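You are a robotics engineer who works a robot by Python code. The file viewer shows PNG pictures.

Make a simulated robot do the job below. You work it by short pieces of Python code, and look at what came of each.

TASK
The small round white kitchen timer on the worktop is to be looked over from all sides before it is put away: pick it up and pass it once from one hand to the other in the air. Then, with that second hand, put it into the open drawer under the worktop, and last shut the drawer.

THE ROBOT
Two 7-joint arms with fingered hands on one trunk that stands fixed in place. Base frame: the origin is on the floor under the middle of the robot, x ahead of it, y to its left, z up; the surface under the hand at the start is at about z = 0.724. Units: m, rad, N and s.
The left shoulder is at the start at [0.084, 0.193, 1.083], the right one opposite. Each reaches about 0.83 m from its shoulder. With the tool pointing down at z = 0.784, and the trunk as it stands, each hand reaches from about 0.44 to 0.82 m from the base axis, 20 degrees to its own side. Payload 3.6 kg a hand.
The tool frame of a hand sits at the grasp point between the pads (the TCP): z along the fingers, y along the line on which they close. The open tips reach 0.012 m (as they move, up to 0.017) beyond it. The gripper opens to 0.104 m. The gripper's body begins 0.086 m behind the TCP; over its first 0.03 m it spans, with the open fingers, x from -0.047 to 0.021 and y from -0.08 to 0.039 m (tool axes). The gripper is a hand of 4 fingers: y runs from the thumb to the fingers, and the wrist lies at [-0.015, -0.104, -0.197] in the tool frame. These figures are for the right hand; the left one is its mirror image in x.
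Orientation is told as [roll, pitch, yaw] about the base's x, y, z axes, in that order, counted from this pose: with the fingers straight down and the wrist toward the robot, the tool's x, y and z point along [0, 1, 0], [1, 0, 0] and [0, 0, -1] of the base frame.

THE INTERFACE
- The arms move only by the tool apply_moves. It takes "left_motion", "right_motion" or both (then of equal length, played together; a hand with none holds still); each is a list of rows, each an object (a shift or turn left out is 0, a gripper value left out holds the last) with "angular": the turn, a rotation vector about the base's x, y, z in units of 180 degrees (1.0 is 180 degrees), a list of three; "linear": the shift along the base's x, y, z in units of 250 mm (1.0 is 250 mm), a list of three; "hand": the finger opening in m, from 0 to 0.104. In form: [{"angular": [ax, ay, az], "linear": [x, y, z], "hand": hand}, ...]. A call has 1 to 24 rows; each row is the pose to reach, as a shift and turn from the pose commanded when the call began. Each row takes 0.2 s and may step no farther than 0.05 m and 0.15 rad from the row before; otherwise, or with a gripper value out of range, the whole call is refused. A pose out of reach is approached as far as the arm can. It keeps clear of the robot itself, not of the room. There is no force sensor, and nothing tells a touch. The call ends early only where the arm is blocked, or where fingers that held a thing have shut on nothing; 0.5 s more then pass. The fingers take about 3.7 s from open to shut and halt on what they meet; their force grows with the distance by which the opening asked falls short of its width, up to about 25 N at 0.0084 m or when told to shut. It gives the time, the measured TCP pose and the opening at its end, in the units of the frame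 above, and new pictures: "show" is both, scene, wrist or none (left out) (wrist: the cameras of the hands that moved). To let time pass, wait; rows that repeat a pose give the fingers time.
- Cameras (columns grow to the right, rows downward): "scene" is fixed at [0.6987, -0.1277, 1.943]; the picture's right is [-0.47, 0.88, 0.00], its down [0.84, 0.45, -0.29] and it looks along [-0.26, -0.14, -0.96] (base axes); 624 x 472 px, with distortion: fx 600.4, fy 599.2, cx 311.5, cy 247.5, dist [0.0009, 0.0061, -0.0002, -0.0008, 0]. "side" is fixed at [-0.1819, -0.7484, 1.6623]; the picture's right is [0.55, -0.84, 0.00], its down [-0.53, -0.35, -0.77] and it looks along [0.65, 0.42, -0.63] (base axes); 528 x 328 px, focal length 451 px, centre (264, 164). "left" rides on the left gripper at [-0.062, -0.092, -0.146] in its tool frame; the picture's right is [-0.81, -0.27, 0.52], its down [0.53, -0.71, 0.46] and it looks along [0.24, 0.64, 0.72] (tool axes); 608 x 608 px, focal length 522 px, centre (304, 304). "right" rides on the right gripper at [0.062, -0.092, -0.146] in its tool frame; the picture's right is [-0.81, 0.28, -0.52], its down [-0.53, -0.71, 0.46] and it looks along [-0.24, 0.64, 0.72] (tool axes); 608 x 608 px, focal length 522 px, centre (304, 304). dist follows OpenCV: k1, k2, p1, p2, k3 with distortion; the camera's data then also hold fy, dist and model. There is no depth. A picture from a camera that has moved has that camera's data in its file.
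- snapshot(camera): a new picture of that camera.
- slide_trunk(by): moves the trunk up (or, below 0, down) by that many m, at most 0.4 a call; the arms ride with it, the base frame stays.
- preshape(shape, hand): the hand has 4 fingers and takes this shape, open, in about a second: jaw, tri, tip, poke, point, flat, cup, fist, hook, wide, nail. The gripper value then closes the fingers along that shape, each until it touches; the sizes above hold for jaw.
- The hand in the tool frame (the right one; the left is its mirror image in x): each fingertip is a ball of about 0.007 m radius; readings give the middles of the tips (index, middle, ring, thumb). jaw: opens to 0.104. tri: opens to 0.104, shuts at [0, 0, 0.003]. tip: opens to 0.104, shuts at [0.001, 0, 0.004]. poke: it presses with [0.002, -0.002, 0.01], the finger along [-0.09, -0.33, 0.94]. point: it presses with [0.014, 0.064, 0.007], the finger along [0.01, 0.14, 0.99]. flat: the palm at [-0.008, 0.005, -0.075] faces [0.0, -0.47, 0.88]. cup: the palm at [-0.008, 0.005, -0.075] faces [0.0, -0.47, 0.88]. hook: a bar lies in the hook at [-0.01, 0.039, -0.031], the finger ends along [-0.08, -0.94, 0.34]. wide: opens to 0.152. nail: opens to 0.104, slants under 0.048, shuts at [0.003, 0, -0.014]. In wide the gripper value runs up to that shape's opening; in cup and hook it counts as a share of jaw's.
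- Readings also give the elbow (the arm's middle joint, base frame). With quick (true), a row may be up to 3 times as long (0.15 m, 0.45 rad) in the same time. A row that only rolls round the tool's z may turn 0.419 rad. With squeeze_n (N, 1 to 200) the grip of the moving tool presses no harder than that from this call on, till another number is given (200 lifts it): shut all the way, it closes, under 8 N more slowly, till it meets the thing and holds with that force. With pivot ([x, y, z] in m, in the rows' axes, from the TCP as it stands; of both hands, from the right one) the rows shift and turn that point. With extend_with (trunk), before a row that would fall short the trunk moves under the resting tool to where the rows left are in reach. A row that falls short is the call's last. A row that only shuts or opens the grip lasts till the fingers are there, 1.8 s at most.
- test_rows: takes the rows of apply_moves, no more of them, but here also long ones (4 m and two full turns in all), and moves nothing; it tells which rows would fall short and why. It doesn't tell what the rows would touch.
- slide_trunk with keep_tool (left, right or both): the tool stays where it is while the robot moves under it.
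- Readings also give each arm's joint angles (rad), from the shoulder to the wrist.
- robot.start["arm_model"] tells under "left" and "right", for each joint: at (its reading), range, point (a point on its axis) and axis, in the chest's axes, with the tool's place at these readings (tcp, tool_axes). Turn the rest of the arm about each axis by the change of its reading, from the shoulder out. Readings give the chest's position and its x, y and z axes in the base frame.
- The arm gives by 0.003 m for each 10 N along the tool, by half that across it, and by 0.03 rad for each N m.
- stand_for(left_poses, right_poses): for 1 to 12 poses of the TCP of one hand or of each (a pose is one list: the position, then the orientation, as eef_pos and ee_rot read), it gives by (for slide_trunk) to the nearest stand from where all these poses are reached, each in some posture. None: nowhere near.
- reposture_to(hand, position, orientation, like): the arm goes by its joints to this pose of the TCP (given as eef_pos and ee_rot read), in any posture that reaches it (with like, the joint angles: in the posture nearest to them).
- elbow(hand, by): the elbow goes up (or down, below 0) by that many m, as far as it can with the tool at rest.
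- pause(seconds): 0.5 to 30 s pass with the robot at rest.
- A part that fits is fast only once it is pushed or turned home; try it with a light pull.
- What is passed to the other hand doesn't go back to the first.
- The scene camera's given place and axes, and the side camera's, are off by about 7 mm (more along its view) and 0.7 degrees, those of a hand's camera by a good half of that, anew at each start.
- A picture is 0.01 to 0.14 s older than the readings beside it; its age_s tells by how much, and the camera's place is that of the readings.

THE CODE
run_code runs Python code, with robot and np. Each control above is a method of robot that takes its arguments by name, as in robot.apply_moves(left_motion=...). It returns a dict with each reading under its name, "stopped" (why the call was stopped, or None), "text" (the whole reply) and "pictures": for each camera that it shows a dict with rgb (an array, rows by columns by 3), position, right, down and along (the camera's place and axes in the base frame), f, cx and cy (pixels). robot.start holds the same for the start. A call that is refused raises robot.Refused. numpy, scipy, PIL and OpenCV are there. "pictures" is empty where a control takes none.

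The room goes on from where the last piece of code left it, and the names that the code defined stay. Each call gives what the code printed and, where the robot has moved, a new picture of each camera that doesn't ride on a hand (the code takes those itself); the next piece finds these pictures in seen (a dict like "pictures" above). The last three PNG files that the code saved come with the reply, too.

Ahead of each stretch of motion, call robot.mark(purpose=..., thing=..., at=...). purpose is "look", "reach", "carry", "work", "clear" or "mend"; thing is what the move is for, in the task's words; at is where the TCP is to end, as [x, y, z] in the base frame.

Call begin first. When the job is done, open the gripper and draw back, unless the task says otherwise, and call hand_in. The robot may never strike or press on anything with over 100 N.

Request:
begin()

```text
The code runs in /workdir/runs/start0.
clock: 0.0
left_eef_pos: [0.4195, -0.021, 1.164]
left_ee_rot: [-0.001, 0.001, 0.001]
left_gripper_width: 0.1035
left_shape: jaw
left_fingertips: [[-0.0066, 0.0583, 0.0035], [0.0108, 0.06, 0.004], [0.0277, 0.0603, -0.0004], [-0.0001, -0.0586, 0.0022]]
left_joint angles: [2.637, 0.278, -1.11, 1.831, 1.515, -2.011, 1.504]
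left_elbow: [0.3541, 0.2564, 1.238]
right_eef_pos: [0.382, -0.4395, 1.1042]
right_ee_rot: [-0.001, -0.001, 0.001]
right_gripper_width: 0.1034
right_shape: jaw
right_fingertips: [[0.0057, 0.0585, 0.0027], [-0.0107, 0.0592, 0.0037], [-0.0275, 0.0589, 0.0003], [-0.0006, -0.0595, 0.0026]]
right_joint angles: [0.548, 1.485, 0.93, 1.922, 1.592, -1.822, 0.291]
right_elbow: [0.1022, -0.5039, 1.0781]
trunk travel left (down, up): [-0.313, 0.223]
chest position: [0.0676, -0.0007, 1.0945]
chest axes: [[0.8332, 0.0, -0.553], [0.0, 1.0, 0.0], [0.553, 0.0, 0.8332]]
at 0 s; pictures: scene, side
```

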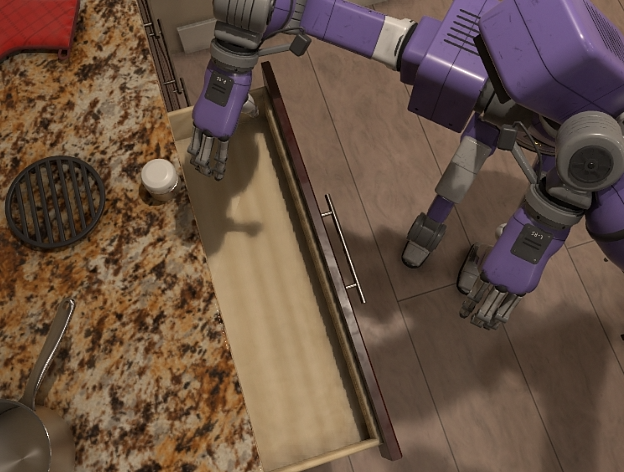

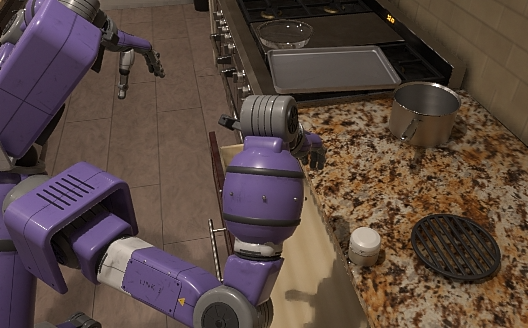

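```python
from PIL import Image
import json
print({k:(v if k not in('pictures','text') else None) for k,v in robot.start.items()})
P={}
for c in ['scene','side','left','right']:
    r=robot.snapshot(camera=c)
    P[c]=r['pictures'][c]
    print(c,{k:v for k,v in P[c].items() if k!='rgb'})
def save(p,name,box=None,s=2):
    im=Image.fromarray(np.asarray(p['rgb']).astype(np.uint8))
    if box: im=im.crop(box)
    im=im.resize((im.width*s,im.height*s),Image.LANCZOS); im.save(name)
save(P['scene'],'a.png'); save(P['left'],'b.png',s=1); save(P['right'],'c.png',s=1)
```

```text
{'stopped': None, 'text': None, 'clock': 0.0, 'left_eef_pos': [0.4195, -0.021, 1.164], 'left_ee_rot': [-0.001, 0.001, 0.001], 'left_gripper_width': 0.1035, 'left_shape': 'jaw', 'left_fingertips': [[-0.0066, 0.0583, 0.0035], [0.0108, 0.06, 0.004], [0.0277, 0.0603, -0.0004], [-0.0001, -0.0586, 0.0022]], 'left_joint angles': [2.637, 0.278, -1.11, 1.831, 1.515, -2.011, 1.504], 'left_elbow': [0.3541, 0.2564, 1.238], 'right_eef_pos': [0.382, -0.4395, 1.1042], 'right_ee_rot': [-0.001, -0.001, 0.001], 'right_gripper_width': 0.1034, 'right_shape': 'jaw', 'right_fingertips': [[0.0057, 0.0585, 0.0027], [-0.0107, 0.0592, 0.0037], [-0.0275, 0.0589, 0.0003], [-0.0006, -0.0595, 0.0026]], 'right_joint angles': [0.548, 1.485, 0.93, 1.922, 1.592, -1.822, 0.291], 'right_elbow': [0.1022, -0.5039, 1.0781], 'trunk travel left (down, up)': [-0.313, 0.223], 'chest position': [0.0676, -0.0007, 1.0945], 'chest axes': [[0.8332, 0.0, -0.553], [0.0, 1.0, 0.0], [0.553, 0.0, 0.8332]], 'pictures': None, 'arm_model': {'left': {'at': [2.63719, 0.27803, -1.11055, 1.83137, 1.51547, -2.0101, 1.50447], 'range': [[-1.15192, 2.96706], [-0.40143, 2.56563], [-2.56563, 2.56563], [0.03491, 2.51327], [-2.86234, 2.86234], [-2.00713, 2.00713], [-3.00197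, 3.00197]], 'point': [[0.02, 0.1246, 0.0], [0.02, 0.1926, 0.0], [0.0635, 0.2183, 0.0788], [0.1571, 0.2531, 0.2752], [0.1331, 0.1712, 0.3204], [0.0586, -0.0057, 0.3593], [0.1104, -0.0057, 0.341]], 'axis': [[0.0, -1.0, 0.0], [-0.8754, 0.0, 0.4833], [-0.4648, -0.2745, -0.8418], [0.8433, -0.4271, -0.3263], [0.3806, 0.9032, -0.1985], [-0.3322, -0.0668, -0.9408], [-0.9429, -0.0003, 0.333]], 'slides': [False, False, False, False, False, False, False], 'tcp': [0.2546, -0.0207, 0.2527], 'tool_axes': [[-0.0004, 1.0, -0.0004], [0.8334, 0.0005, 0.5527], [0.5527, -0.0001, -0.8334]]}, 'right': {'at': [0.54716, 1.4844, 0.93061, 1.92231, 1.59174, -1.823, 0.2913], 'range': [[-1.15192, 2.96706], [-0.40143, 2.56563], [-2.56563, 2.56563], [0.03491, 2.51327], [-2.86234, 2.86234], [-2.00713, 2.00713], [-3.00197, 3.00197]], 'point': [[0.02, -0.1246, 0.0], [0.02, -0.1926, 0.0], [0.0242, -0.2859, -0.0069], [0.0368, -0.5055, 0.006], [0.0457, -0.5078, 0.1022], [0.06, -0.4533, 0.2898], [0.1119, -0.4533, 0.2715]], 'axis': [[0.0, -1.0, 0.0], [-0.854, 0.0, -0.5203], [0.0449, -0.9963, -0.0737], [-0.9945, -0.0515, 0.091], [0.0732, 0.2781, 0.9578], [0.0955, -0.9579, 0.2708], [0.9431, 0.0, -0.3326]], 'slides': [False, False, False, False, False, False, False], 'tcp': [0.2561, -0.4383, 0.1832], 'tool_axes': [[0.0, 1.0, 0.0001], [0.8332, 0.0, 0.553], [0.553, 0.0001, -0.8332]]}}}
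scene {'position': array([ 0.6987, -0.1277,  1.943 ]), 'right': array([-0.4723,  0.8815,  0.    ]), 'down': array([ 0.8435,  0.4519, -0.2905]), 'along': array([-0.256 , -0.1372, -0.9569]), 'f': 600.4, 'cx': 311.5, 'cy': 247.5, 'fy': 599.2, 'dist': array([ 0.0009,  0.0061, -0.0002, -0.0008,  0.    ]), 'model': 'radial', 'age_s': 0.018}
side {'position': array([-0.1819, -0.7484,  1.6623]), 'right': array([ 0.5486, -0.8361,  0.    ]), 'down': array([-0.5307, -0.3482, -0.7727]), 'along': array([ 0.646 ,  0.424 , -0.6347]), 'f': 450.6, 'cx': 264.0, 'cy': 164.0, 'age_s': 0.015}
left {'position': array([ 0.3279, -0.0827,  1.3105]), 'right': array([-0.2751, -0.8098, -0.5181]), 'down': array([-0.7124,  0.5337, -0.4557]), 'along': array([ 0.6455,  0.2438, -0.7238]), 'f': 522.2, 'cx': 304.0, 'cy': 304.0, 'age_s': 0.022}
right {'position': array([ 0.2897, -0.3762,  1.2509]), 'right': array([ 0.2744, -0.8102,  0.5179]), 'down': array([-0.7135, -0.5326, -0.4553]), 'along': array([ 0.6446, -0.2445, -0.7243]), 'f': 522.2, 'cx': 304.0, 'cy': 304.0, 'age_s': 0.043}
at 0 s; pictures: a.png, b.png, c.png
```

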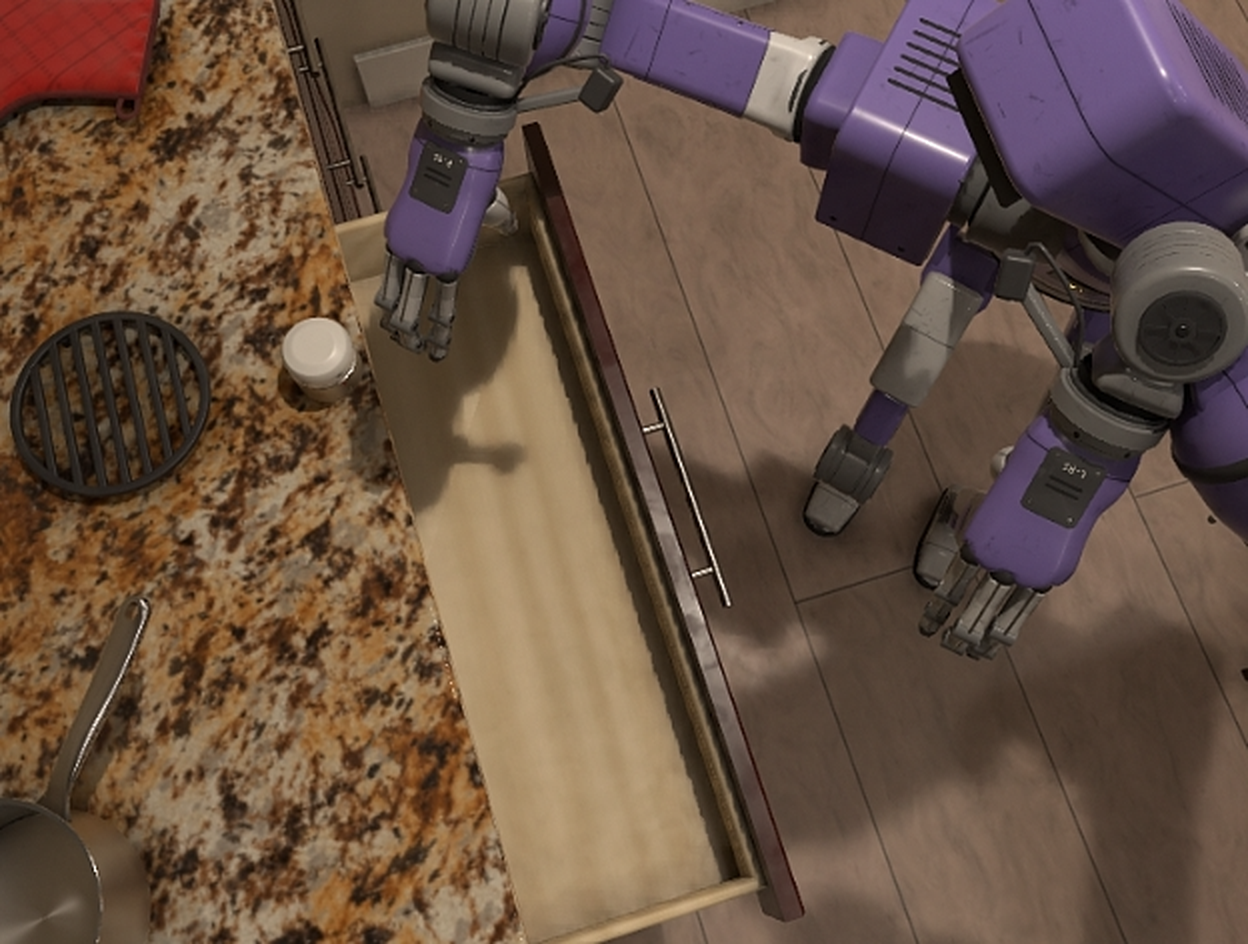

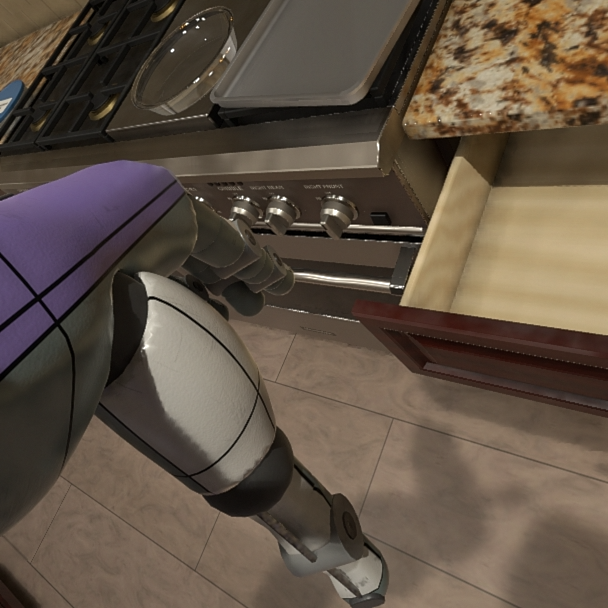

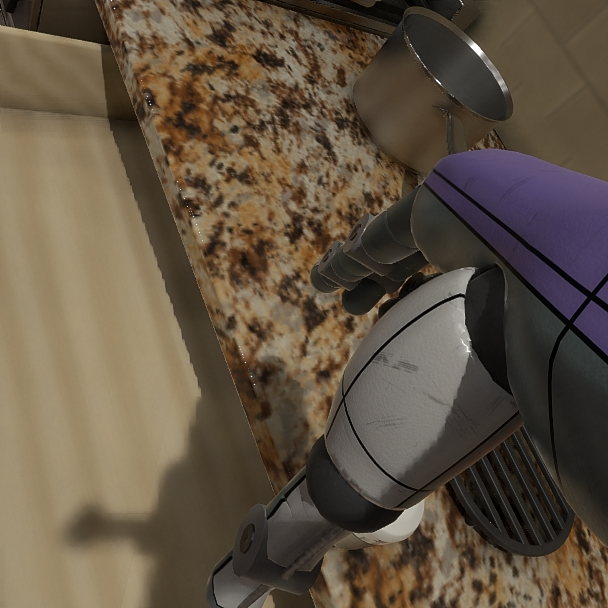

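```python
save(P['scene'],'a.png',(120,140,200,220),10); save(P['side'],'b.png',(325,205,405,285),10); save(P['side'],'c.png',None,2)
```

```text
at 0 s; pictures: a.png, b.png, c.png
```

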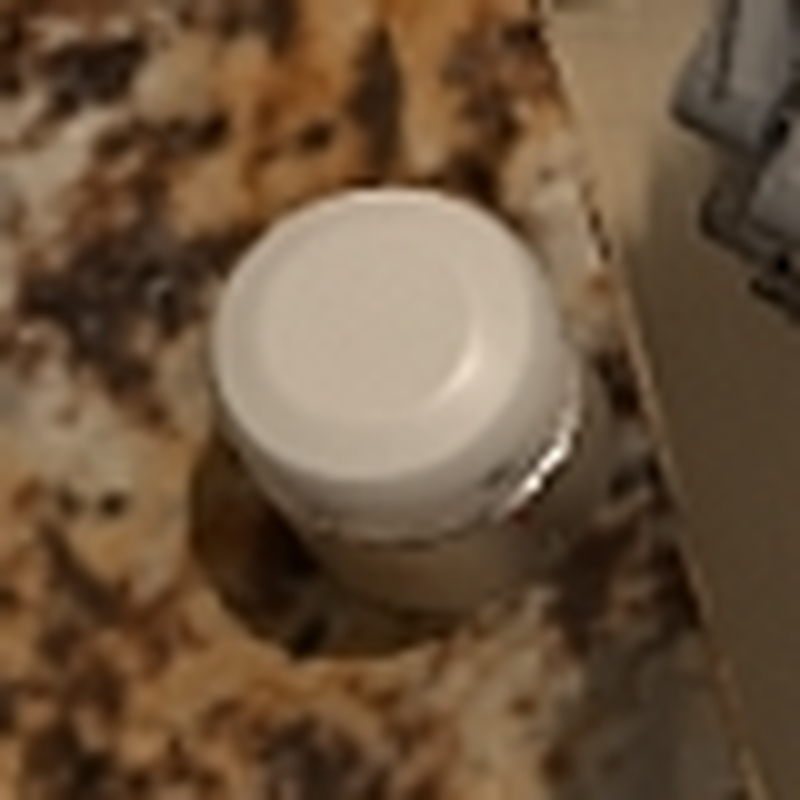

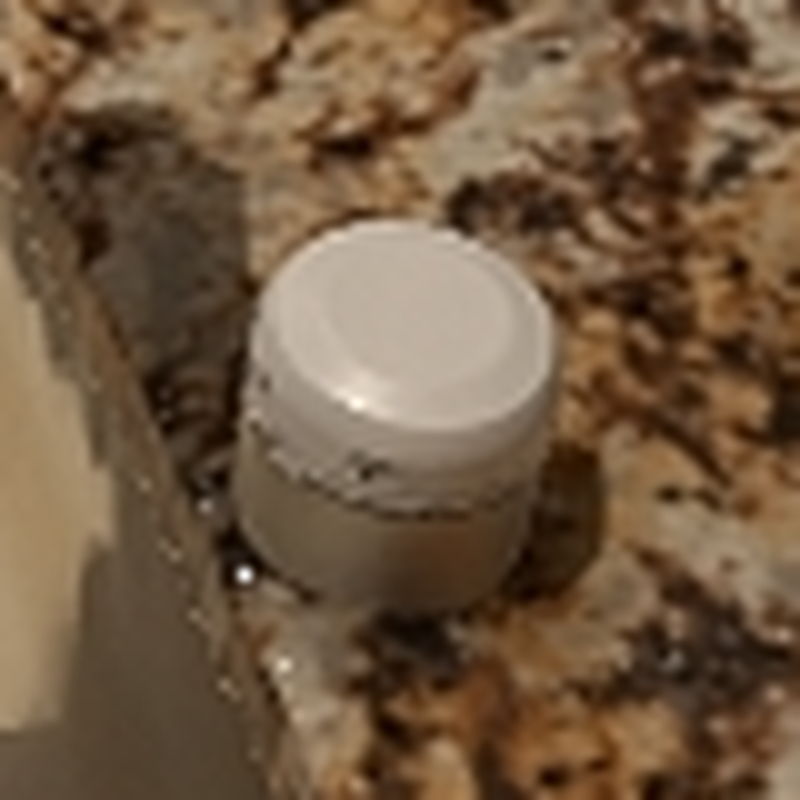

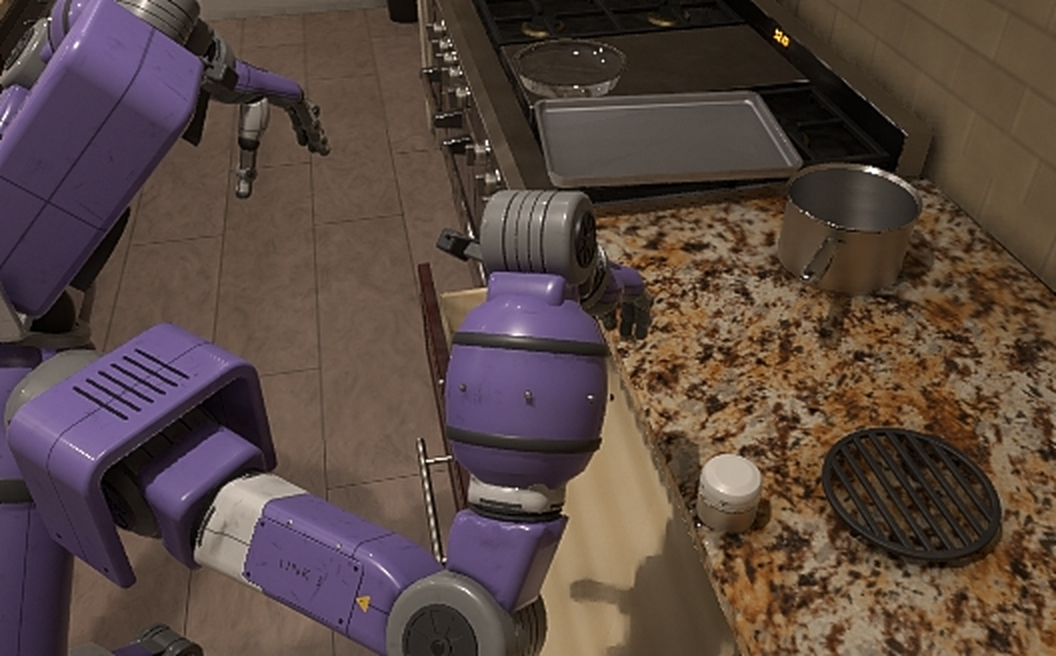

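```python
import cv2
def ray(p,u,v):
    fy=p.get('fy',p['f'])
    if p.get('dist') is not None:
        K=np.array([[p['f'],0,p['cx']],[0,fy,p['cy']],[0,0,1.]])
        x,y=cv2.undistortPoints(np.array([[[u,v]]],float),K,np.array(p['dist'],float))[0,0]
    else: x=(u-p['cx'])/p['f']; y=(v-p['cy'])/fy
    d=np.array(p['along'])+x*np.array(p['right'])+y*np.array(p['down'])
    return np.array(p['position']),d/np.linalg.norm(d)
def proj(p,X):
    d=np.array(X)-p['position']; z=d@p['along']
    return np.array([p['cx']+p['f']*(d@p['right'])/z,p['cy']+p.get('fy',p['f'])*(d@p['down'])/z])
def tri(*obs):
    A=np.zeros((3,3));b=np.zeros(3);R=[ray(*o) for o in obs]
    for o,d in R:
        M=np.eye(3)-np.outer(d,d);A+=M;b+=M@o
    X=np.linalg.solve(A,b)
    return X.round(4),[round(float(np.linalg.norm(np.cross(X-o,d))),4) for o,d in R]
def atz(p,u,v,z):
    o,d=ray(p,u,v); return (o+d*(z-o[2])/d[2]).round(4)
S,D,L,Rr=P['scene'],P['side'],P['left'],P['right']
print('timer top',tri((S,120+36.8-.5,140+32.2-.5),(D,325+41-.5,205+31.3-.5)))
print('drawer front top left corner',tri((S,401,456),(D,214.5,132),(L,353,312)))
print('handle left end',tri((S,364,302),(D,210,219.5)))
print('handle left post',tri((S,357,285),(D,212,230)))
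print('trivet',tri((S,55,202),(D,455.5,246)))
print('pot handle end',tri((S,69.5,302),(D,403.5,138)))
save(S,'a.png',(300,372,420,472),8); save(D,'b.png',(190,110,290,210),8); save(L,'c.png',(330,100,608,420),3)
```

```text
timer top (array([ 0.4449, -0.5797,  0.9657]), [0.004, 0.004])
drawer front top left corner (array([0.6752, 0.0158, 0.8614]), [0.0153, 0.0165, 0.0037])
handle left end (array([ 0.441 , -0.1562,  0.7741]), [0.0074, 0.0074])
handle left post (array([ 0.4158, -0.1836,  0.772 ]), [0.0067, 0.0067])
trivet (array([ 0.5703, -0.7382,  0.9118]), [0.0063, 0.0063])
pot handle end (array([ 0.7109, -0.5484,  1.0364]), [0.005, 0.005])
at 0 s; pictures: a.png, b.png, c.png
```

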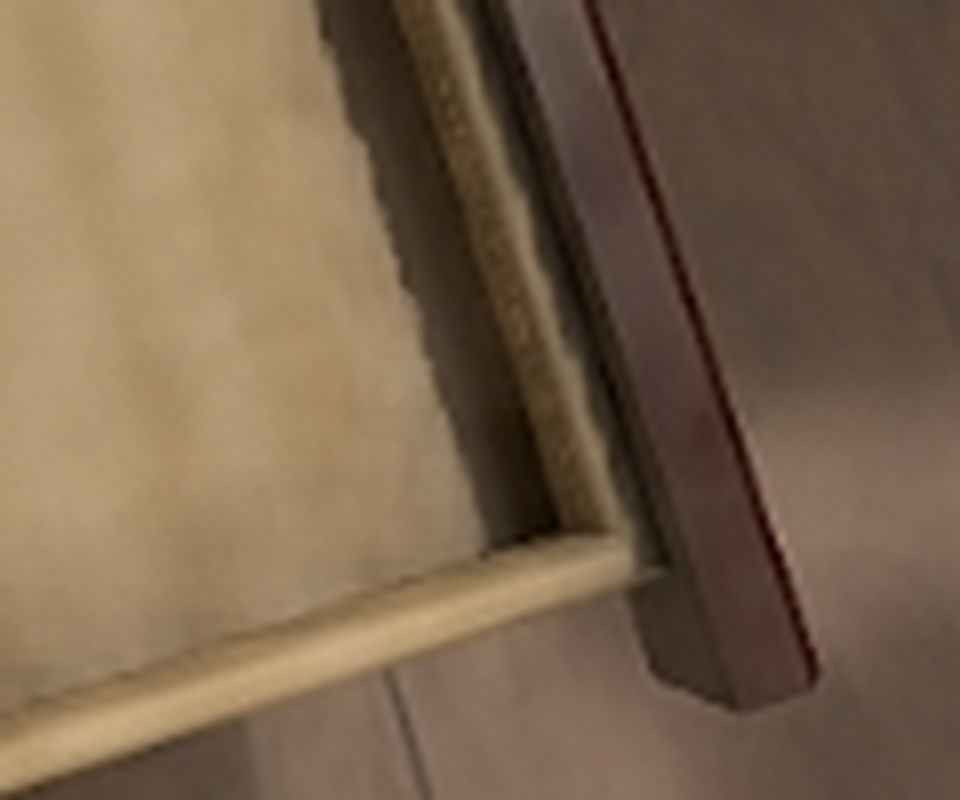

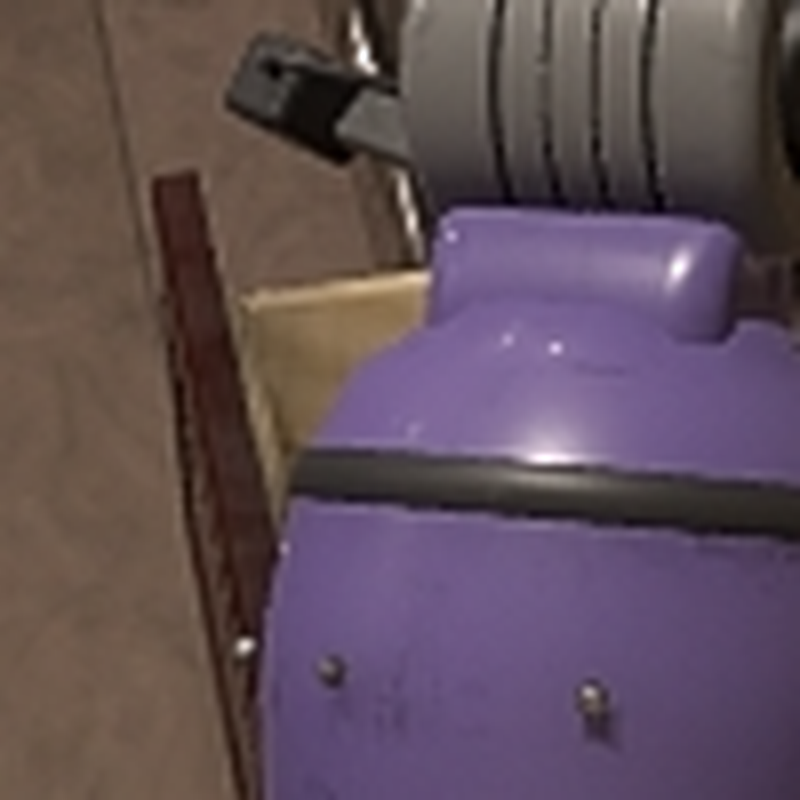

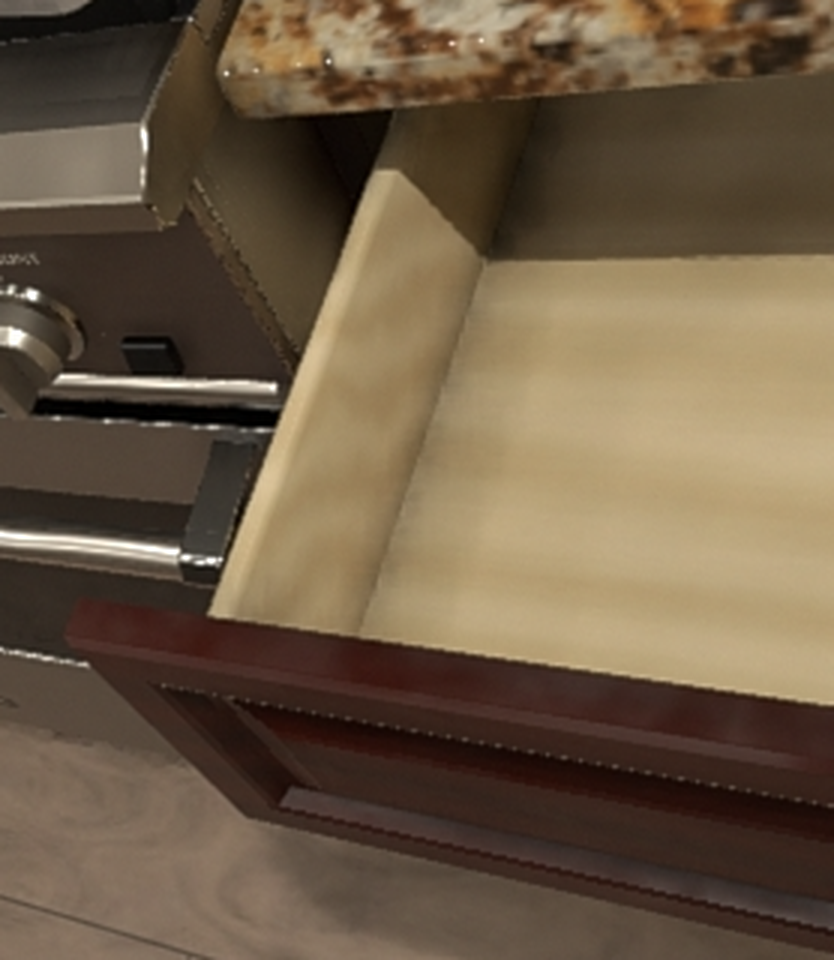

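```python
def projN(p,X):
    d=X-p['position']; z=d@p['along']
    x=(d@p['right'])/z; y=(d@p['down'])/z
    if p.get('dist') is not None:
        k1,k2,p1,p2,k3=p['dist']; r2=x*x+y*y; k=1+k1*r2+k2*r2*r2
        x,y=x*k+2*p1*x*y+p2*(r2+2*x*x), y*k+p1*(r2+2*y*y)+2*p2*x*y
    return np.stack([p['cx']+p['f']*x,p['cy']+p.get('fy',p['f'])*y],-1)
def rect(p,z,x0=0.1,x1=1.2,y0=-1.1,y1=0.15,res=0.002):
    xs=np.arange(x1,x0,-res); ys=np.arange(y1,y0,-res)
    X,Y=np.meshgrid(xs,ys,indexing='ij')
    W=np.stack([X,Y,np.full_like(X,z)],-1)
    uv=projN(p,W).astype(np.float32)
    return cv2.remap(np.asarray(p['rgb']).astype(np.uint8),uv[...,0],uv[...,1],cv2.INTER_CUBIC),W,uv
ims=[rect(p,0.912)[0] for p in (S,D,Rr,L)]
Image.fromarray(np.vstack([np.hstack(ims[:2]),np.hstack(ims[2:])])).save('a.png')
```

```text
at 0 s; pictures: a.png
```

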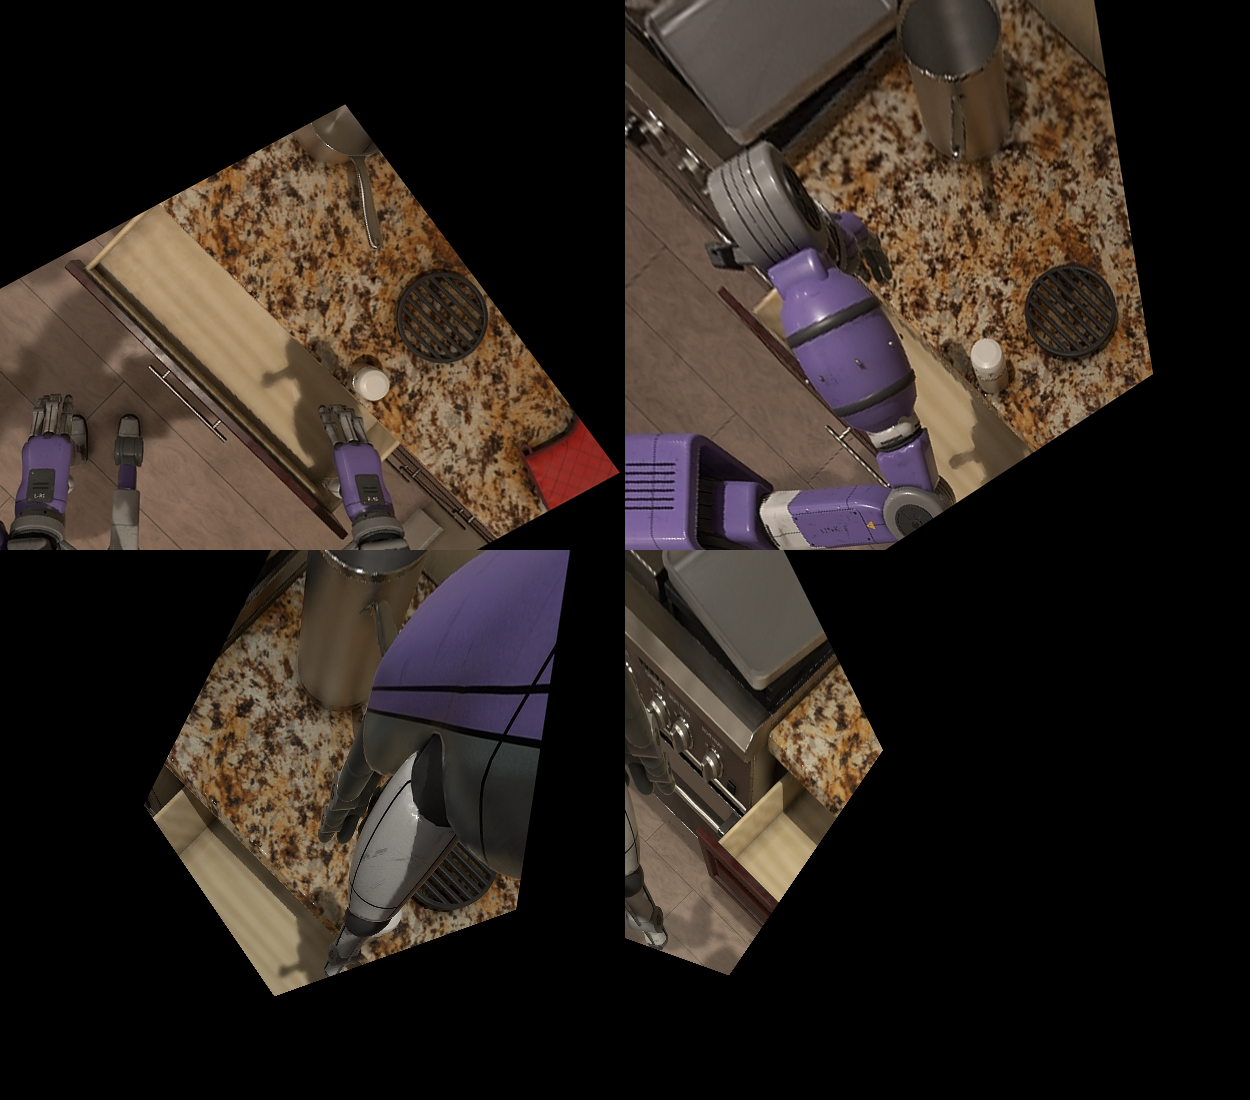

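```python
from scipy.optimize import least_squares
from scipy.spatial.transform import Rotation as Rot
def matches(pa,pb,z=0.912,h=14,s=16,step=14,thr=0.8):
    A,W,ua=rect(pa,z); B,_,ub=rect(pb,z)
    ga=cv2.cvtColor(A,cv2.COLOR_RGB2GRAY).astype(np.float32); gb=cv2.cvtColor(B,cv2.COLOR_RGB2GRAY).astype(np.float32)
    ga=cv2.GaussianBlur(ga,(0,0),0.8);gb=cv2.GaussianBlur(gb,(0,0),0.8)
    out=[]
    for i in range(h+s,ga.shape[0]-h-s,step):
        for j in range(h+s,ga.shape[1]-h-s,step):
            w=W[i,j]
            # on the granite only
            if (w[0]-0.79)*0.70+(w[1]+0.165)*(-0.715)<0.04: continue
            T=ga[i-h:i+h+1,j-h:j+h+1]
            if T.min()<3 or T.std()<18: continue
            c=A[i-h:i+h+1,j-h:j+h+1].reshape(-1,3).mean(0)
            if c[0]<c[2]+25: continue
            r=cv2.matchTemplate(gb[i-h-s:i+h+s+1,j-h-s:j+h+s+1],T,cv2.TM_CCOEFF_NORMED)
            _,m,_,(a,b)=cv2.minMaxLoc(r)
            if m<thr or a in(0,2*s) or b in (0,2*s): continue
            da=(r[b,a-1]-r[b,a+1])/(2*(r[b,a-1]-2*m+r[b,a+1])); db=(r[b-1,a]-r[b+1,a])/(2*(r[b-1,a]-2*m+r[b+1,a]))
            w2=w-0.002*np.array([b+db-s,a+da-s,0])
            out.append((projN(pa,w),projN(pb,w2)))
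    return out
cams={'S':S,'D':D,'R':Rr,'L':L}
M={}
for a,b in [('S','D'),('S','R'),('D','R'),('L','R'),('L','S'),('L','D')]:
    M[a,b]=matches(cams[a],cams[b]); print(a,b,len(M[a,b]))
def adj(p,d):
    q=dict(p); R=Rot.from_rotvec(d[3:]).as_matrix()
    q['position']=np.array(p['position'])+d[:3]
    for k in('right','down','along'): q[k]=R@np.array(p[k])
    return q
def atzN(p,uv,z):
    uv=np.asarray(uv,float).reshape(-1,2)
    fy=p.get('fy',p['f'])
    K=np.array([[p['f'],0,p['cx']],[0,fy,p['cy']],[0,0,1.]])
    xy=cv2.undistortPoints(uv[:,None,:],K,np.array(p['dist'],float) if p.get('dist') is not None else None)[:,0]
    d=p['along']+xy[:,:1]*p['right']+xy[:,1:]*p['down']
    return p['position']+d*((z-p['position'][2])/d[:,2:])
names=['S','D','R','L']; sig={'S':(0.005,0.008),'D':(0.005,0.008),'R':(0.003,0.005),'L':(0.003,0.005)}
def res(x):
    C={n:adj(cams[n],x[6*i:6*i+6]) for i,n in enumerate(names)}; z=x[-1]; r=[]
    for (a,b),m in M.items():
        if not m: continue
        m=np.array(m); r.append(((atzN(C[a],m[:,0],z)-atzN(C[b],m[:,1],z))[:,:2]/0.001).ravel())
    for i,n in enumerate(names): r.append(x[6*i:6*i+3]/sig[n][0]); r.append(x[6*i+3:6*i+6]/sig[n][1])
    return np.concatenate(r)
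x0=np.zeros(25);x0[-1]=0.912
sol=least_squares(res,x0,loss='soft_l1',f_scale=2,x_scale=0.005)
print(sol.x[:-1].reshape(4,6).round(4),sol.x[-1],np.median(abs(sol.fun)))
C={n:adj(cams[n],sol.x[6*i:6*i+6]) for i,n in enumerate(names)}
S2,D2,R2,L2=[C[n] for n in names]
print('timer top',tri((S2,120+36.8-.5,140+32.2-.5),(D2,325+41-.5,205+31.3-.5)))
print('drawer front top left outer corner',tri((S2,300+820/8-.5,372+680/8-.5),(D2,190+152/8-.5,110+177/8-.5),(L2,330+66/3-.5,100+638/3-.5)))
print('handle left end',tri((S2,364,302),(D2,210,219.5)))
```

```text
S D 151
S R 100
D R 122
L R 15
L S 15
L D 15
[[-3.737e-01 -1.406e-01 -6.025e-01  8.000e-04 -9.000e-04 -4.200e-03]
 [ 4.684e-01  4.535e-01 -3.338e-01  1.500e-03  1.000e-03 -3.000e-04]
 [ 1.770e-02  9.730e-02  5.910e-02 -1.400e-03  6.000e-04  2.300e-03]
 [-1.770e-02 -1.839e-01  1.300e-03 -1.000e-04 -1.000e-04 -6.000e-04]] 1.2954368260269686 0.04373929618983752
timer top (array([ 0.3139, -0.2877,  1.2981]), [0.0, 0.0])
drawer front top left outer corner (array([ 0.3236, -0.262 ,  1.294 ]), [0.0004, 0.0004, 0.0007])
handle left end (array([ 0.3137, -0.2693,  1.2898]), [0.0001, 0.0001])
at 0 s; pictures: none, as the robot has not moved
```

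```python
def res(x):
    C={n:adj(cams[n],x[6*i:6*i+6]) for i,n in enumerate(names)}; z=x[-1]; r=[]
    for (a,b),m in M.items():
        if not m: continue
        m=np.array(m); e=(projN(C[b],atzN(C[a],m[:,0],z))-m[:,1]).ravel()/0.7
        r.append(e/(1+(e/2)**2)**0.25)
    for i,n in enumerate(names): r.append(x[6*i:6*i+3]/sig[n][0]); r.append(x[6*i+3:6*i+6]/sig[n][1])
    return np.concatenate(r)
sol=least_squares(res,x0,x_scale=0.005)
np.set_printoptions(suppress=True,precision=4)
print(sol.x[:-1].reshape(4,6).round(4),sol.x[-1],np.median(abs(sol.fun)))
C={n:adj(cams[n],sol.x[6*i:6*i+6]) for i,n in enumerate(names)}
S2,D2,R2,L2=[C[n] for n in names]
print('timer top',tri((S2,120+36.8-.5,140+32.2-.5),(D2,325+41-.5,205+31.3-.5)))
print('drawer front top left outer corner',tri((S2,300+820/8-.5,372+680/8-.5),(D2,190+152/8-.5,110+177/8-.5),(L2,330+66/3-.5,100+638/3-.5)))
print('handle left end',tri((S2,364,302),(D2,210,219.5)))
```

```text
[[-0.0004 -0.0038  0.003  -0.0019 -0.0041 -0.0053]
 [-0.0005  0.0045  0.0015  0.0053 -0.0015 -0.0014]
 [ 0.0025 -0.0002 -0.0021 -0.0038 -0.0003  0.0041]
 [-0.0022 -0.0001  0.0005  0.0002 -0.002   0.0006]] 0.9118933670976305 0.1537434147228851
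timer top (array([ 0.4453, -0.5772,  0.9732]), [0.0008, 0.0008])
drawer front top left outer corner (array([0.6706, 0.0204, 0.8709]), [0.0021, 0.0008, 0.0021])
handle left end (array([ 0.4432, -0.1557,  0.7832]), [0.0012, 0.0012])
at 0 s; pictures: none, as the robot has not moved
```

```python
from PIL import ImageDraw
def overlay(p,name,box,s,curves):
    im=Image.fromarray(np.asarray(p['rgb']).astype(np.uint8))
    if box is None: box=(0,0,im.width,im.height)
    im=im.crop(box); im=im.resize((im.width*s,im.height*s),Image.LANCZOS); d=ImageDraw.Draw(im)
    for c in curves:
        uv=(projN(p,np.array(c,float).reshape(-1,3))+.5-np.array(box[:2]))*s
        if len(uv)==1: d.ellipse([uv[0,0]-3,uv[0,1]-3,uv[0,0]+3,uv[0,1]+3],outline=(0,255,0))
        else: d.line([tuple(u) for u in uv],fill=(0,255,0),width=1)
    im.save(name)
def circ(c,r,z): 
    t=np.linspace(0,2*np.pi,60); return np.stack([c[0]+r*np.cos(t),c[1]+r*np.sin(t),np.full(60,z)],-1)
c=[0.4453,-0.5772]
cv=[circ(c,0.03,0.912),circ(c,0.03,0.942),circ(c,0.028,0.967),circ(c,0.019,0.973)]
overlay(S2,'a.png',(120,140,200,220),10,cv); overlay(D2,'b.png',(325,205,405,285),10,cv); overlay(R2,'c.png',(290,440,450,600),5,cv)
for nm,uv,z in [('front top right outer',(269,61.5),0.871),('front top right inner',(262,63),0.871),('front top left outer',(402,456.5),0.871),('front top left inner',(392,460.5),0.871),('handle L',(364,302),0.783),('handle R',(327.5,194.5),0.783),('edge1',(167,115),0.912),('edge2',(261,465),0.912),('edge3',(205,255),0.912)]:
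    print(nm,atz(S2,*uv,z))
```

```text
front top right outer [ 0.1008 -0.551   0.871 ]
front top right inner [ 0.1106 -0.562   0.871 ]
front top left outer [0.6701 0.0224 0.871 ]
front top left inner [0.6838 0.0103 0.871 ]
handle L [ 0.4424 -0.1547  0.783 ]
handle R [ 0.274  -0.3231  0.783 ]
edge1 [ 0.3192 -0.6512  0.912 ]
edge2 [ 0.7898 -0.1799  0.912 ]
edge3 [ 0.5269 -0.4423  0.912 ]
at 0 s; pictures: a.png, b.png, c.png
```

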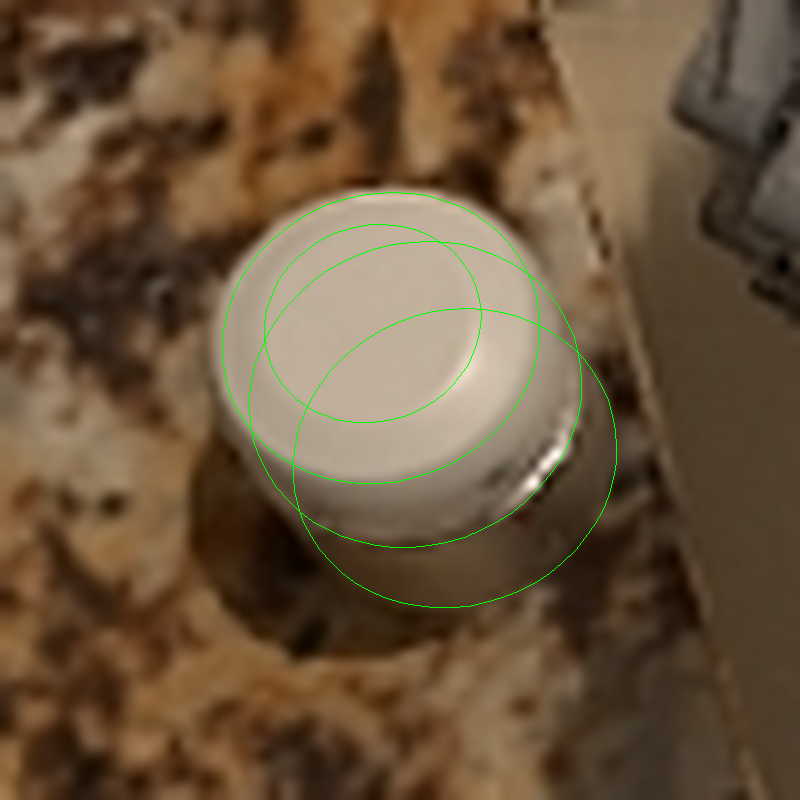

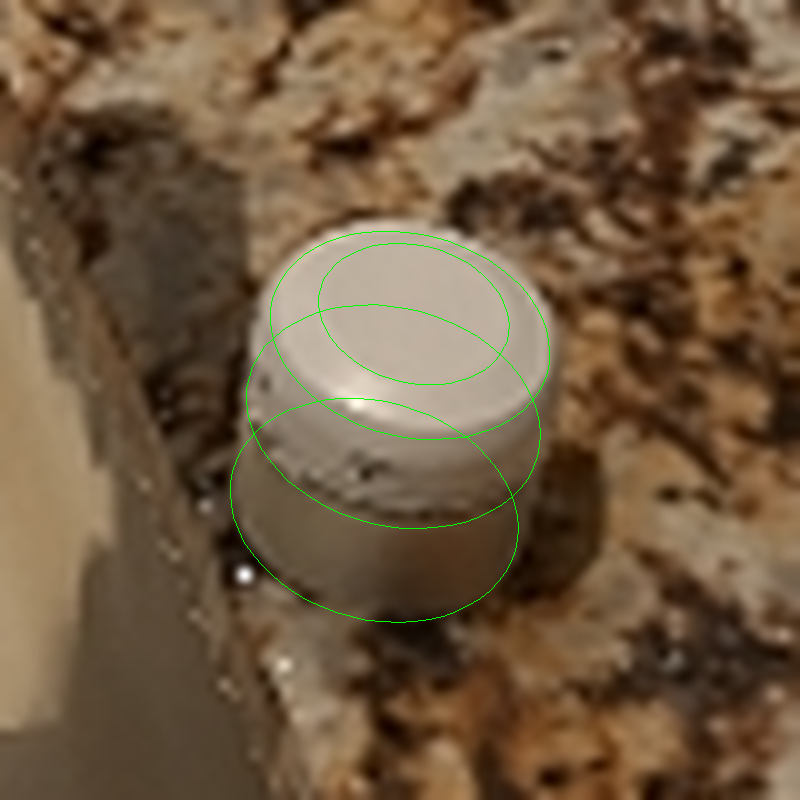

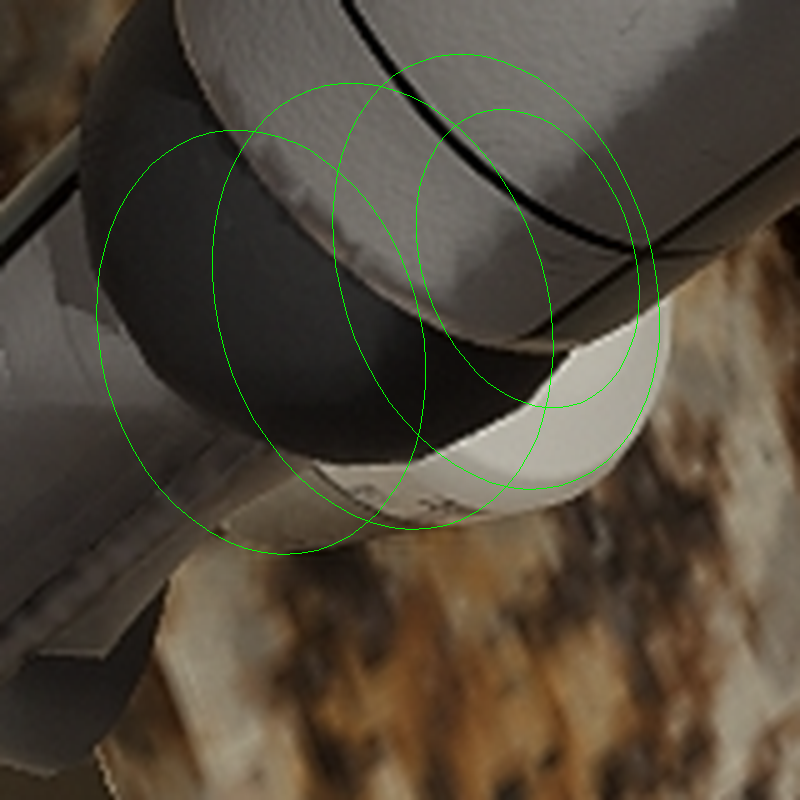

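```python
R0=np.array([[0,1,0],[1,0,0],[0,0,-1.]]).T
nv=np.array([1,-1,0])/2**.5; ev=np.array([1,1,0])/2**.5; Z=np.array([0,0,1.])
def room(n,e,z): return n*nv+e*ev+z*Z
def Rrpy(rpy): return Rot.from_euler('xyz',rpy).as_matrix()@R0
def rpy(R): return Rot.from_matrix(R@R0.T).as_euler('xyz')
def Rz(d): return Rot.from_euler('z',d,degrees=True).as_matrix()
def Ry(d): return Rot.from_euler('y',d,degrees=True).as_matrix()
def Rside(az,tilt): return Rz(az)@Ry(tilt)@np.array([[0,0,1],[0,-1,0],[1,0,0.]]).T
def Rtop(yaw,pitch=0): return Rz(yaw)@Ry(pitch)@R0
def pose(p,R): return [float(a) for a in list(p)+list(rpy(R))]
cmd={h:(np.array(robot.start[h+'_eef_pos']),Rrpy(robot.start[h+'_ee_rot'])) for h in('left','right')}
def row(h,p,R,g=None):
    p0,Ra=cmd[h]
    d={'linear':[float(a) for a in (np.array(p)-p0)/0.25],'angular':[float(a) for a in Rot.from_matrix(R@Ra.T).as_rotvec()/np.pi]}
    if g is not None: d['hand']=float(g)
    return d
T0=np.array([0.4455,-0.5775,0.912])
Rg=Rside(-20,12); pg=T0+Z*0.043-Rg[:,2]*0.002
r=robot.test_rows(right_motion=[row('right',pg-Rg[:,2]*0.08+Z*0.02,Rg),row('right',pg,Rg),row('right',pg+Z*0.06,Rg),row('right',[0.57,-0.18,1.02],Rside(20,12))]); print(r)
for yaw in(-45,0,20):
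    r=robot.test_rows(left_motion=[row('left',[0.57,-0.18,1.1],Rtop(20)),row('left',[0.57,-0.18,1.02],Rtop(20)),row('left',room(0.585,0.27,0.95),Rtop(yaw)),row('left',room(0.585,0.27,0.765),Rtop(yaw))]); print(yaw,r['text'])
    print(robot.stand_for(left_poses=[pose(room(0.585,0.27,0.765),Rtop(yaw)),pose([0.57,-0.18,1.1],Rtop(20))],right_poses=[pose(pg,Rg),pose([0.57,-0.18,1.02],Rside(20,12))])['text'])
```

```text
{'stopped': None, 'text': 'right hand would fall short: row 1 (row 1: joint 4 at its end (1 is at the shoulder); short by 0.03 m and 0.454 rad; another posture of the arm reaches the last pose; with extend_with the robot looks for a place from which the rows are in reach)\nright fingertips at the last pose, as now bent (base frame): [[0.594, -0.232, 1.026], [0.592, -0.234, 1.009], [0.585, -0.236, 0.994], [0.552, -0.123, 1.021]]', 'right hand would fall short': 'row 1 (row 1: joint 4 at its end (1 is at the shoulder); short by 0.03 m and 0.454 rad; another posture of the arm reaches the last pose; with extend_with the robot looks for a place from which the rows are in reach)', 'right fingertips at the last pose, as now bent (base frame)': [[0.594, -0.232, 1.026], [0.592, -0.234, 1.009], [0.585, -0.236, 0.994], [0.552, -0.123, 1.021]], 'pictures': {}}
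-45 every row is in reach
left fingertips at the last pose, as now bent (base frame): [[0.642, -0.268, 0.762], [0.654, -0.256, 0.761], [0.667, -0.245, 0.765], [0.563, -0.181, 0.763]]
by: None
0 left hand would fall short: row 3, 4 (row 3: the arm would meet the robot's body; short by 0.046 m and 0.192 rad; the last pose is in reach with the trunk moved by -0.15 m; with extend_with the robot looks for a place from which the rows are in reach)
left fingertips at the last pose, as now bent (base frame): [[0.663, -0.228, 0.762], [0.664, -0.211, 0.761], [0.665, -0.194, 0.765], [0.546, -0.222, 0.763]]
by: None
20 left hand would fall short: row 3, 4 (row 3: the arm would meet the robot's body; short by 0.076 m and 0.0 rad; no clear posture reaches the last pose from here; it does with the tool turned by [-0.227, -0.471, 0.0] rad about the base axes; with extend_with the robot looks for a place from which the rows are in reach)
left fingertips at the last pose, as now bent (base frame): [[0.661, -0.208, 0.762], [0.656, -0.192, 0.761], [0.652, -0.176, 0.765], [0.549, -0.243, 0.763]]
by: None
at 0 s; pictures: scene, side
```

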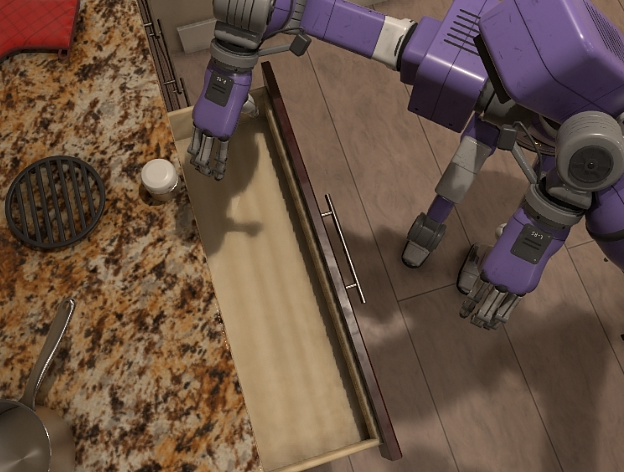

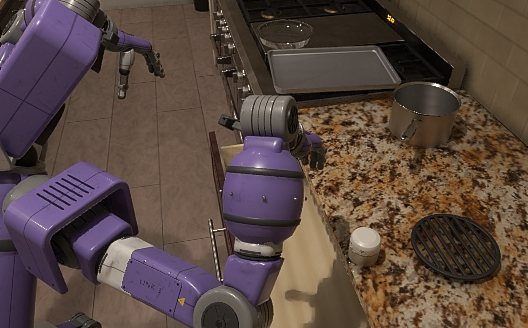

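```python
AM=robot.start['arm_model']
chest=(np.array(robot.start['chest position']),np.array(robot.start['chest axes']).T)
def fk(h,q):
    m=AM[h]; R=np.eye(3); t=np.zeros(3); pts=[]; axs=[]
    for i in range(7):
        a=np.array(m['axis'][i]); a/=np.linalg.norm(a); p=np.array(m['point'][i])
        pts.append(R@p+t); axs.append(R@a)
        Ri=Rot.from_rotvec(a*(q[i]-m['at'][i])).as_matrix()
        t=t+R@(p-Ri@p); R=R@Ri
    tcp=R@np.array(m['tcp'])+t; Rt=R@np.array(m['tool_axes']).T
    c,A=chest
    return A@tcp+c,A@Rt,np.array(pts)@A.T+c
def ik(h,p,R,q0,w=0.02,elb=None):
    lo,hi=np.array(AM[h]['range']).T
    def f(q):
        a,B,pts=fk(h,q)
        r=[(a-p)*10,Rot.from_matrix(B@R.T).as_rotvec()*2,w*(q-q0)]
        if elb is not None: r.append((pts[3]-elb)*0.3)
        return np.concatenate(r)
    s=least_squares(f,np.clip(q0,lo+1e-4,hi-1e-4),bounds=(lo,hi))
    a,B,pts=fk(h,s.x)
    return s.x,np.linalg.norm(a-p),np.linalg.norm(Rot.from_matrix(B@R.T).as_rotvec()),pts
from scipy.spatial.transform import Slerp
def sim(h,poses,q=None,n=6,start=None):
    q=np.array(AM[h]['at'] if q is None else q); p0,Ra=start or cmd[h]
    for p,R in poses:
        sl=Slerp([0,1],Rot.from_matrix([Ra,R])); worst=0
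        for s in np.linspace(0,1,n+1)[1:]:
            q,e1,e2,pts=ik(h,p0+(np.array(p)-p0)*s,sl(s).as_matrix(),q); worst=max(worst,e1)
        print(q.round(2),'err %.3f %.3f worst %.3f'%(e1,e2,worst),'elb',pts[3].round(3),'wr',pts[5].round(3),'d %.3f'%np.linalg.norm(pts[5]-pts[1]))
        p0,Ra=np.array(p),R
    return q
for h in('left','right'): print(fk(h,AM[h]['at']))
for az in(-45,-20,0):
    Rg=Rside(az,12); pg=T0+Z*0.043-Rg[:,2]*0.002
    ps=[(pg-Rg[:,2]*0.06+Z*0.03,Rg),(pg,Rg),(pg+Z*0.06,Rg),([0.6,-0.1,1.02],Rside(20,12))]
    print(az); sim('right',ps)
    print(robot.test_rows(right_motion=[row('right',*a) for a in ps])['text'])
```

```text
(array([ 0.4195, -0.0214,  1.1643]), array([[-0.0006,  1.    , -0.0004],
       [ 1.    ,  0.0005, -0.0001],
       [-0.0001, -0.0004, -1.    ]]), array([[ 0.0843,  0.1239,  1.0834],
       [ 0.0843,  0.1919,  1.0834],
       [ 0.1641,  0.2176,  1.125 ],
       [ 0.3507,  0.2524,  1.2369],
       [ 0.3557,  0.1705,  1.2879],
       [ 0.3151, -0.0064,  1.3615],
       [ 0.3482, -0.0064,  1.3176]]))
(array([ 0.3823, -0.439 ,  1.1055]), array([[ 0.0001,  1.    , -0.    ],
       [ 1.    ,  0.    ,  0.0001],
       [ 0.0001,  0.    , -1.    ]]), array([[ 0.0843, -0.1253,  1.0834],
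       [ 0.0843, -0.1933,  1.0834],
       [ 0.0839, -0.2866,  1.0754],
       [ 0.1016, -0.5062,  1.0791],
       [ 0.1622, -0.5085,  1.1544],
       [ 0.2779, -0.454 ,  1.3028],
       [ 0.311 , -0.454 ,  1.2588]]))
-45
[ 0.78  0.25  0.4   2.33 -0.92 -1.55  1.97] err 0.000 0.000 worst 0.018 elb [ 0.167 -0.28   0.794] wr [ 0.338 -0.322  1.024] d 0.290
[ 0.78  0.27  0.42  2.08 -0.91 -1.39  2.15] err 0.000 0.000 worst 0.000 elb [ 0.169 -0.289  0.797] wr [ 0.379 -0.364  0.982] d 0.356
[ 0.92  0.34  0.41  2.13 -0.87 -1.5   1.98] err 0.000 0.000 worst 0.000 elb [ 0.205 -0.307  0.818] wr [ 0.379 -0.364  1.042] d 0.343
[ 1.01 -0.06 -0.42  2.21 -0.69 -1.41  1.86] err 0.000 0.000 worst 0.000 elb [ 0.237 -0.161  0.812] wr [ 0.38  -0.069  1.046] d 0.323
right hand would fall short: row 1, 2 (row 1: joint 4 at its end (1 is at the shoulder); short by 0.073 m and 1.292 rad; another posture of the arm reaches the last pose; with extend_with the robot looks for a place from which the rows are in reach)
right fingertips at the last pose, as now bent (base frame): [[0.624, -0.152, 1.026], [0.622, -0.154, 1.009], [0.615, -0.156, 0.994], [0.582, -0.043, 1.021]]
-20
[ 0.83  0.07  0.95  2.45 -0.09 -1.24  1.33] err 0.000 0.000 worst 0.000 elb [ 0.175 -0.239  0.787] wr [ 0.24  -0.392  1.024] d 0.259
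[ 0.87  0.03  0.89  2.22 -0.2  -0.99  1.37] err 0.000 0.000 worst 0.000 elb [ 0.188 -0.224  0.789] wr [ 0.295 -0.412  0.982] d 0.320
[ 0.99  0.13  0.85  2.27 -0.22 -1.2   1.34] err 0.000 0.000 worst 0.000 elb [ 0.222 -0.256  0.809] wr [ 0.295 -0.412  1.042] d 0.306
[ 0.9  -0.4  -0.24  2.21 -0.76 -1.16  1.57] err 0.000 0.000 worst 0.000 elb [ 0.198 -0.065  0.821] wr [ 0.38  -0.069  1.046] d 0.323
every row is in reach
right fingertips at the last pose, as now bent (base frame): [[0.624, -0.152, 1.026], [0.622, -0.154, 1.009], [0.615, -0.156, 0.994], [0.582, -0.043, 1.021]]
0
[ 0.78  0.26  1.22  2.28  0.57 -1.31  1.07] err 0.000 0.000 worst 0.000 elb [ 0.15  -0.299  0.796] wr [ 0.189 -0.473  1.024] d 0.304
[ 0.83  0.16  1.09  2.14  0.44 -1.11  1.01] err 0.000 0.000 worst 0.000 elb [ 0.17  -0.269  0.792] wr [ 0.247 -0.473  0.982] d 0.339
[ 0.92  0.28  1.05  2.19  0.38 -1.3   1.1 ] err 0.000 0.000 worst 0.000 elb [ 0.195 -0.305  0.812] wr [ 0.247 -0.473  1.042] d 0.327
[ 0.9  -0.4  -0.24  2.21 -0.76 -1.16  1.57] err 0.000 0.000 worst 0.000 elb [ 0.198 -0.065  0.821] wr [ 0.38  -0.069  1.046] d 0.323
every row is in reach
right fingertips at the last pose, as now bent (base frame): [[0.624, -0.152, 1.026], [0.622, -0.154, 1.009], [0.615, -0.156, 0.994], [0.582, -0.043, 1.021]]
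at 0 s; pictures: scene, side
```

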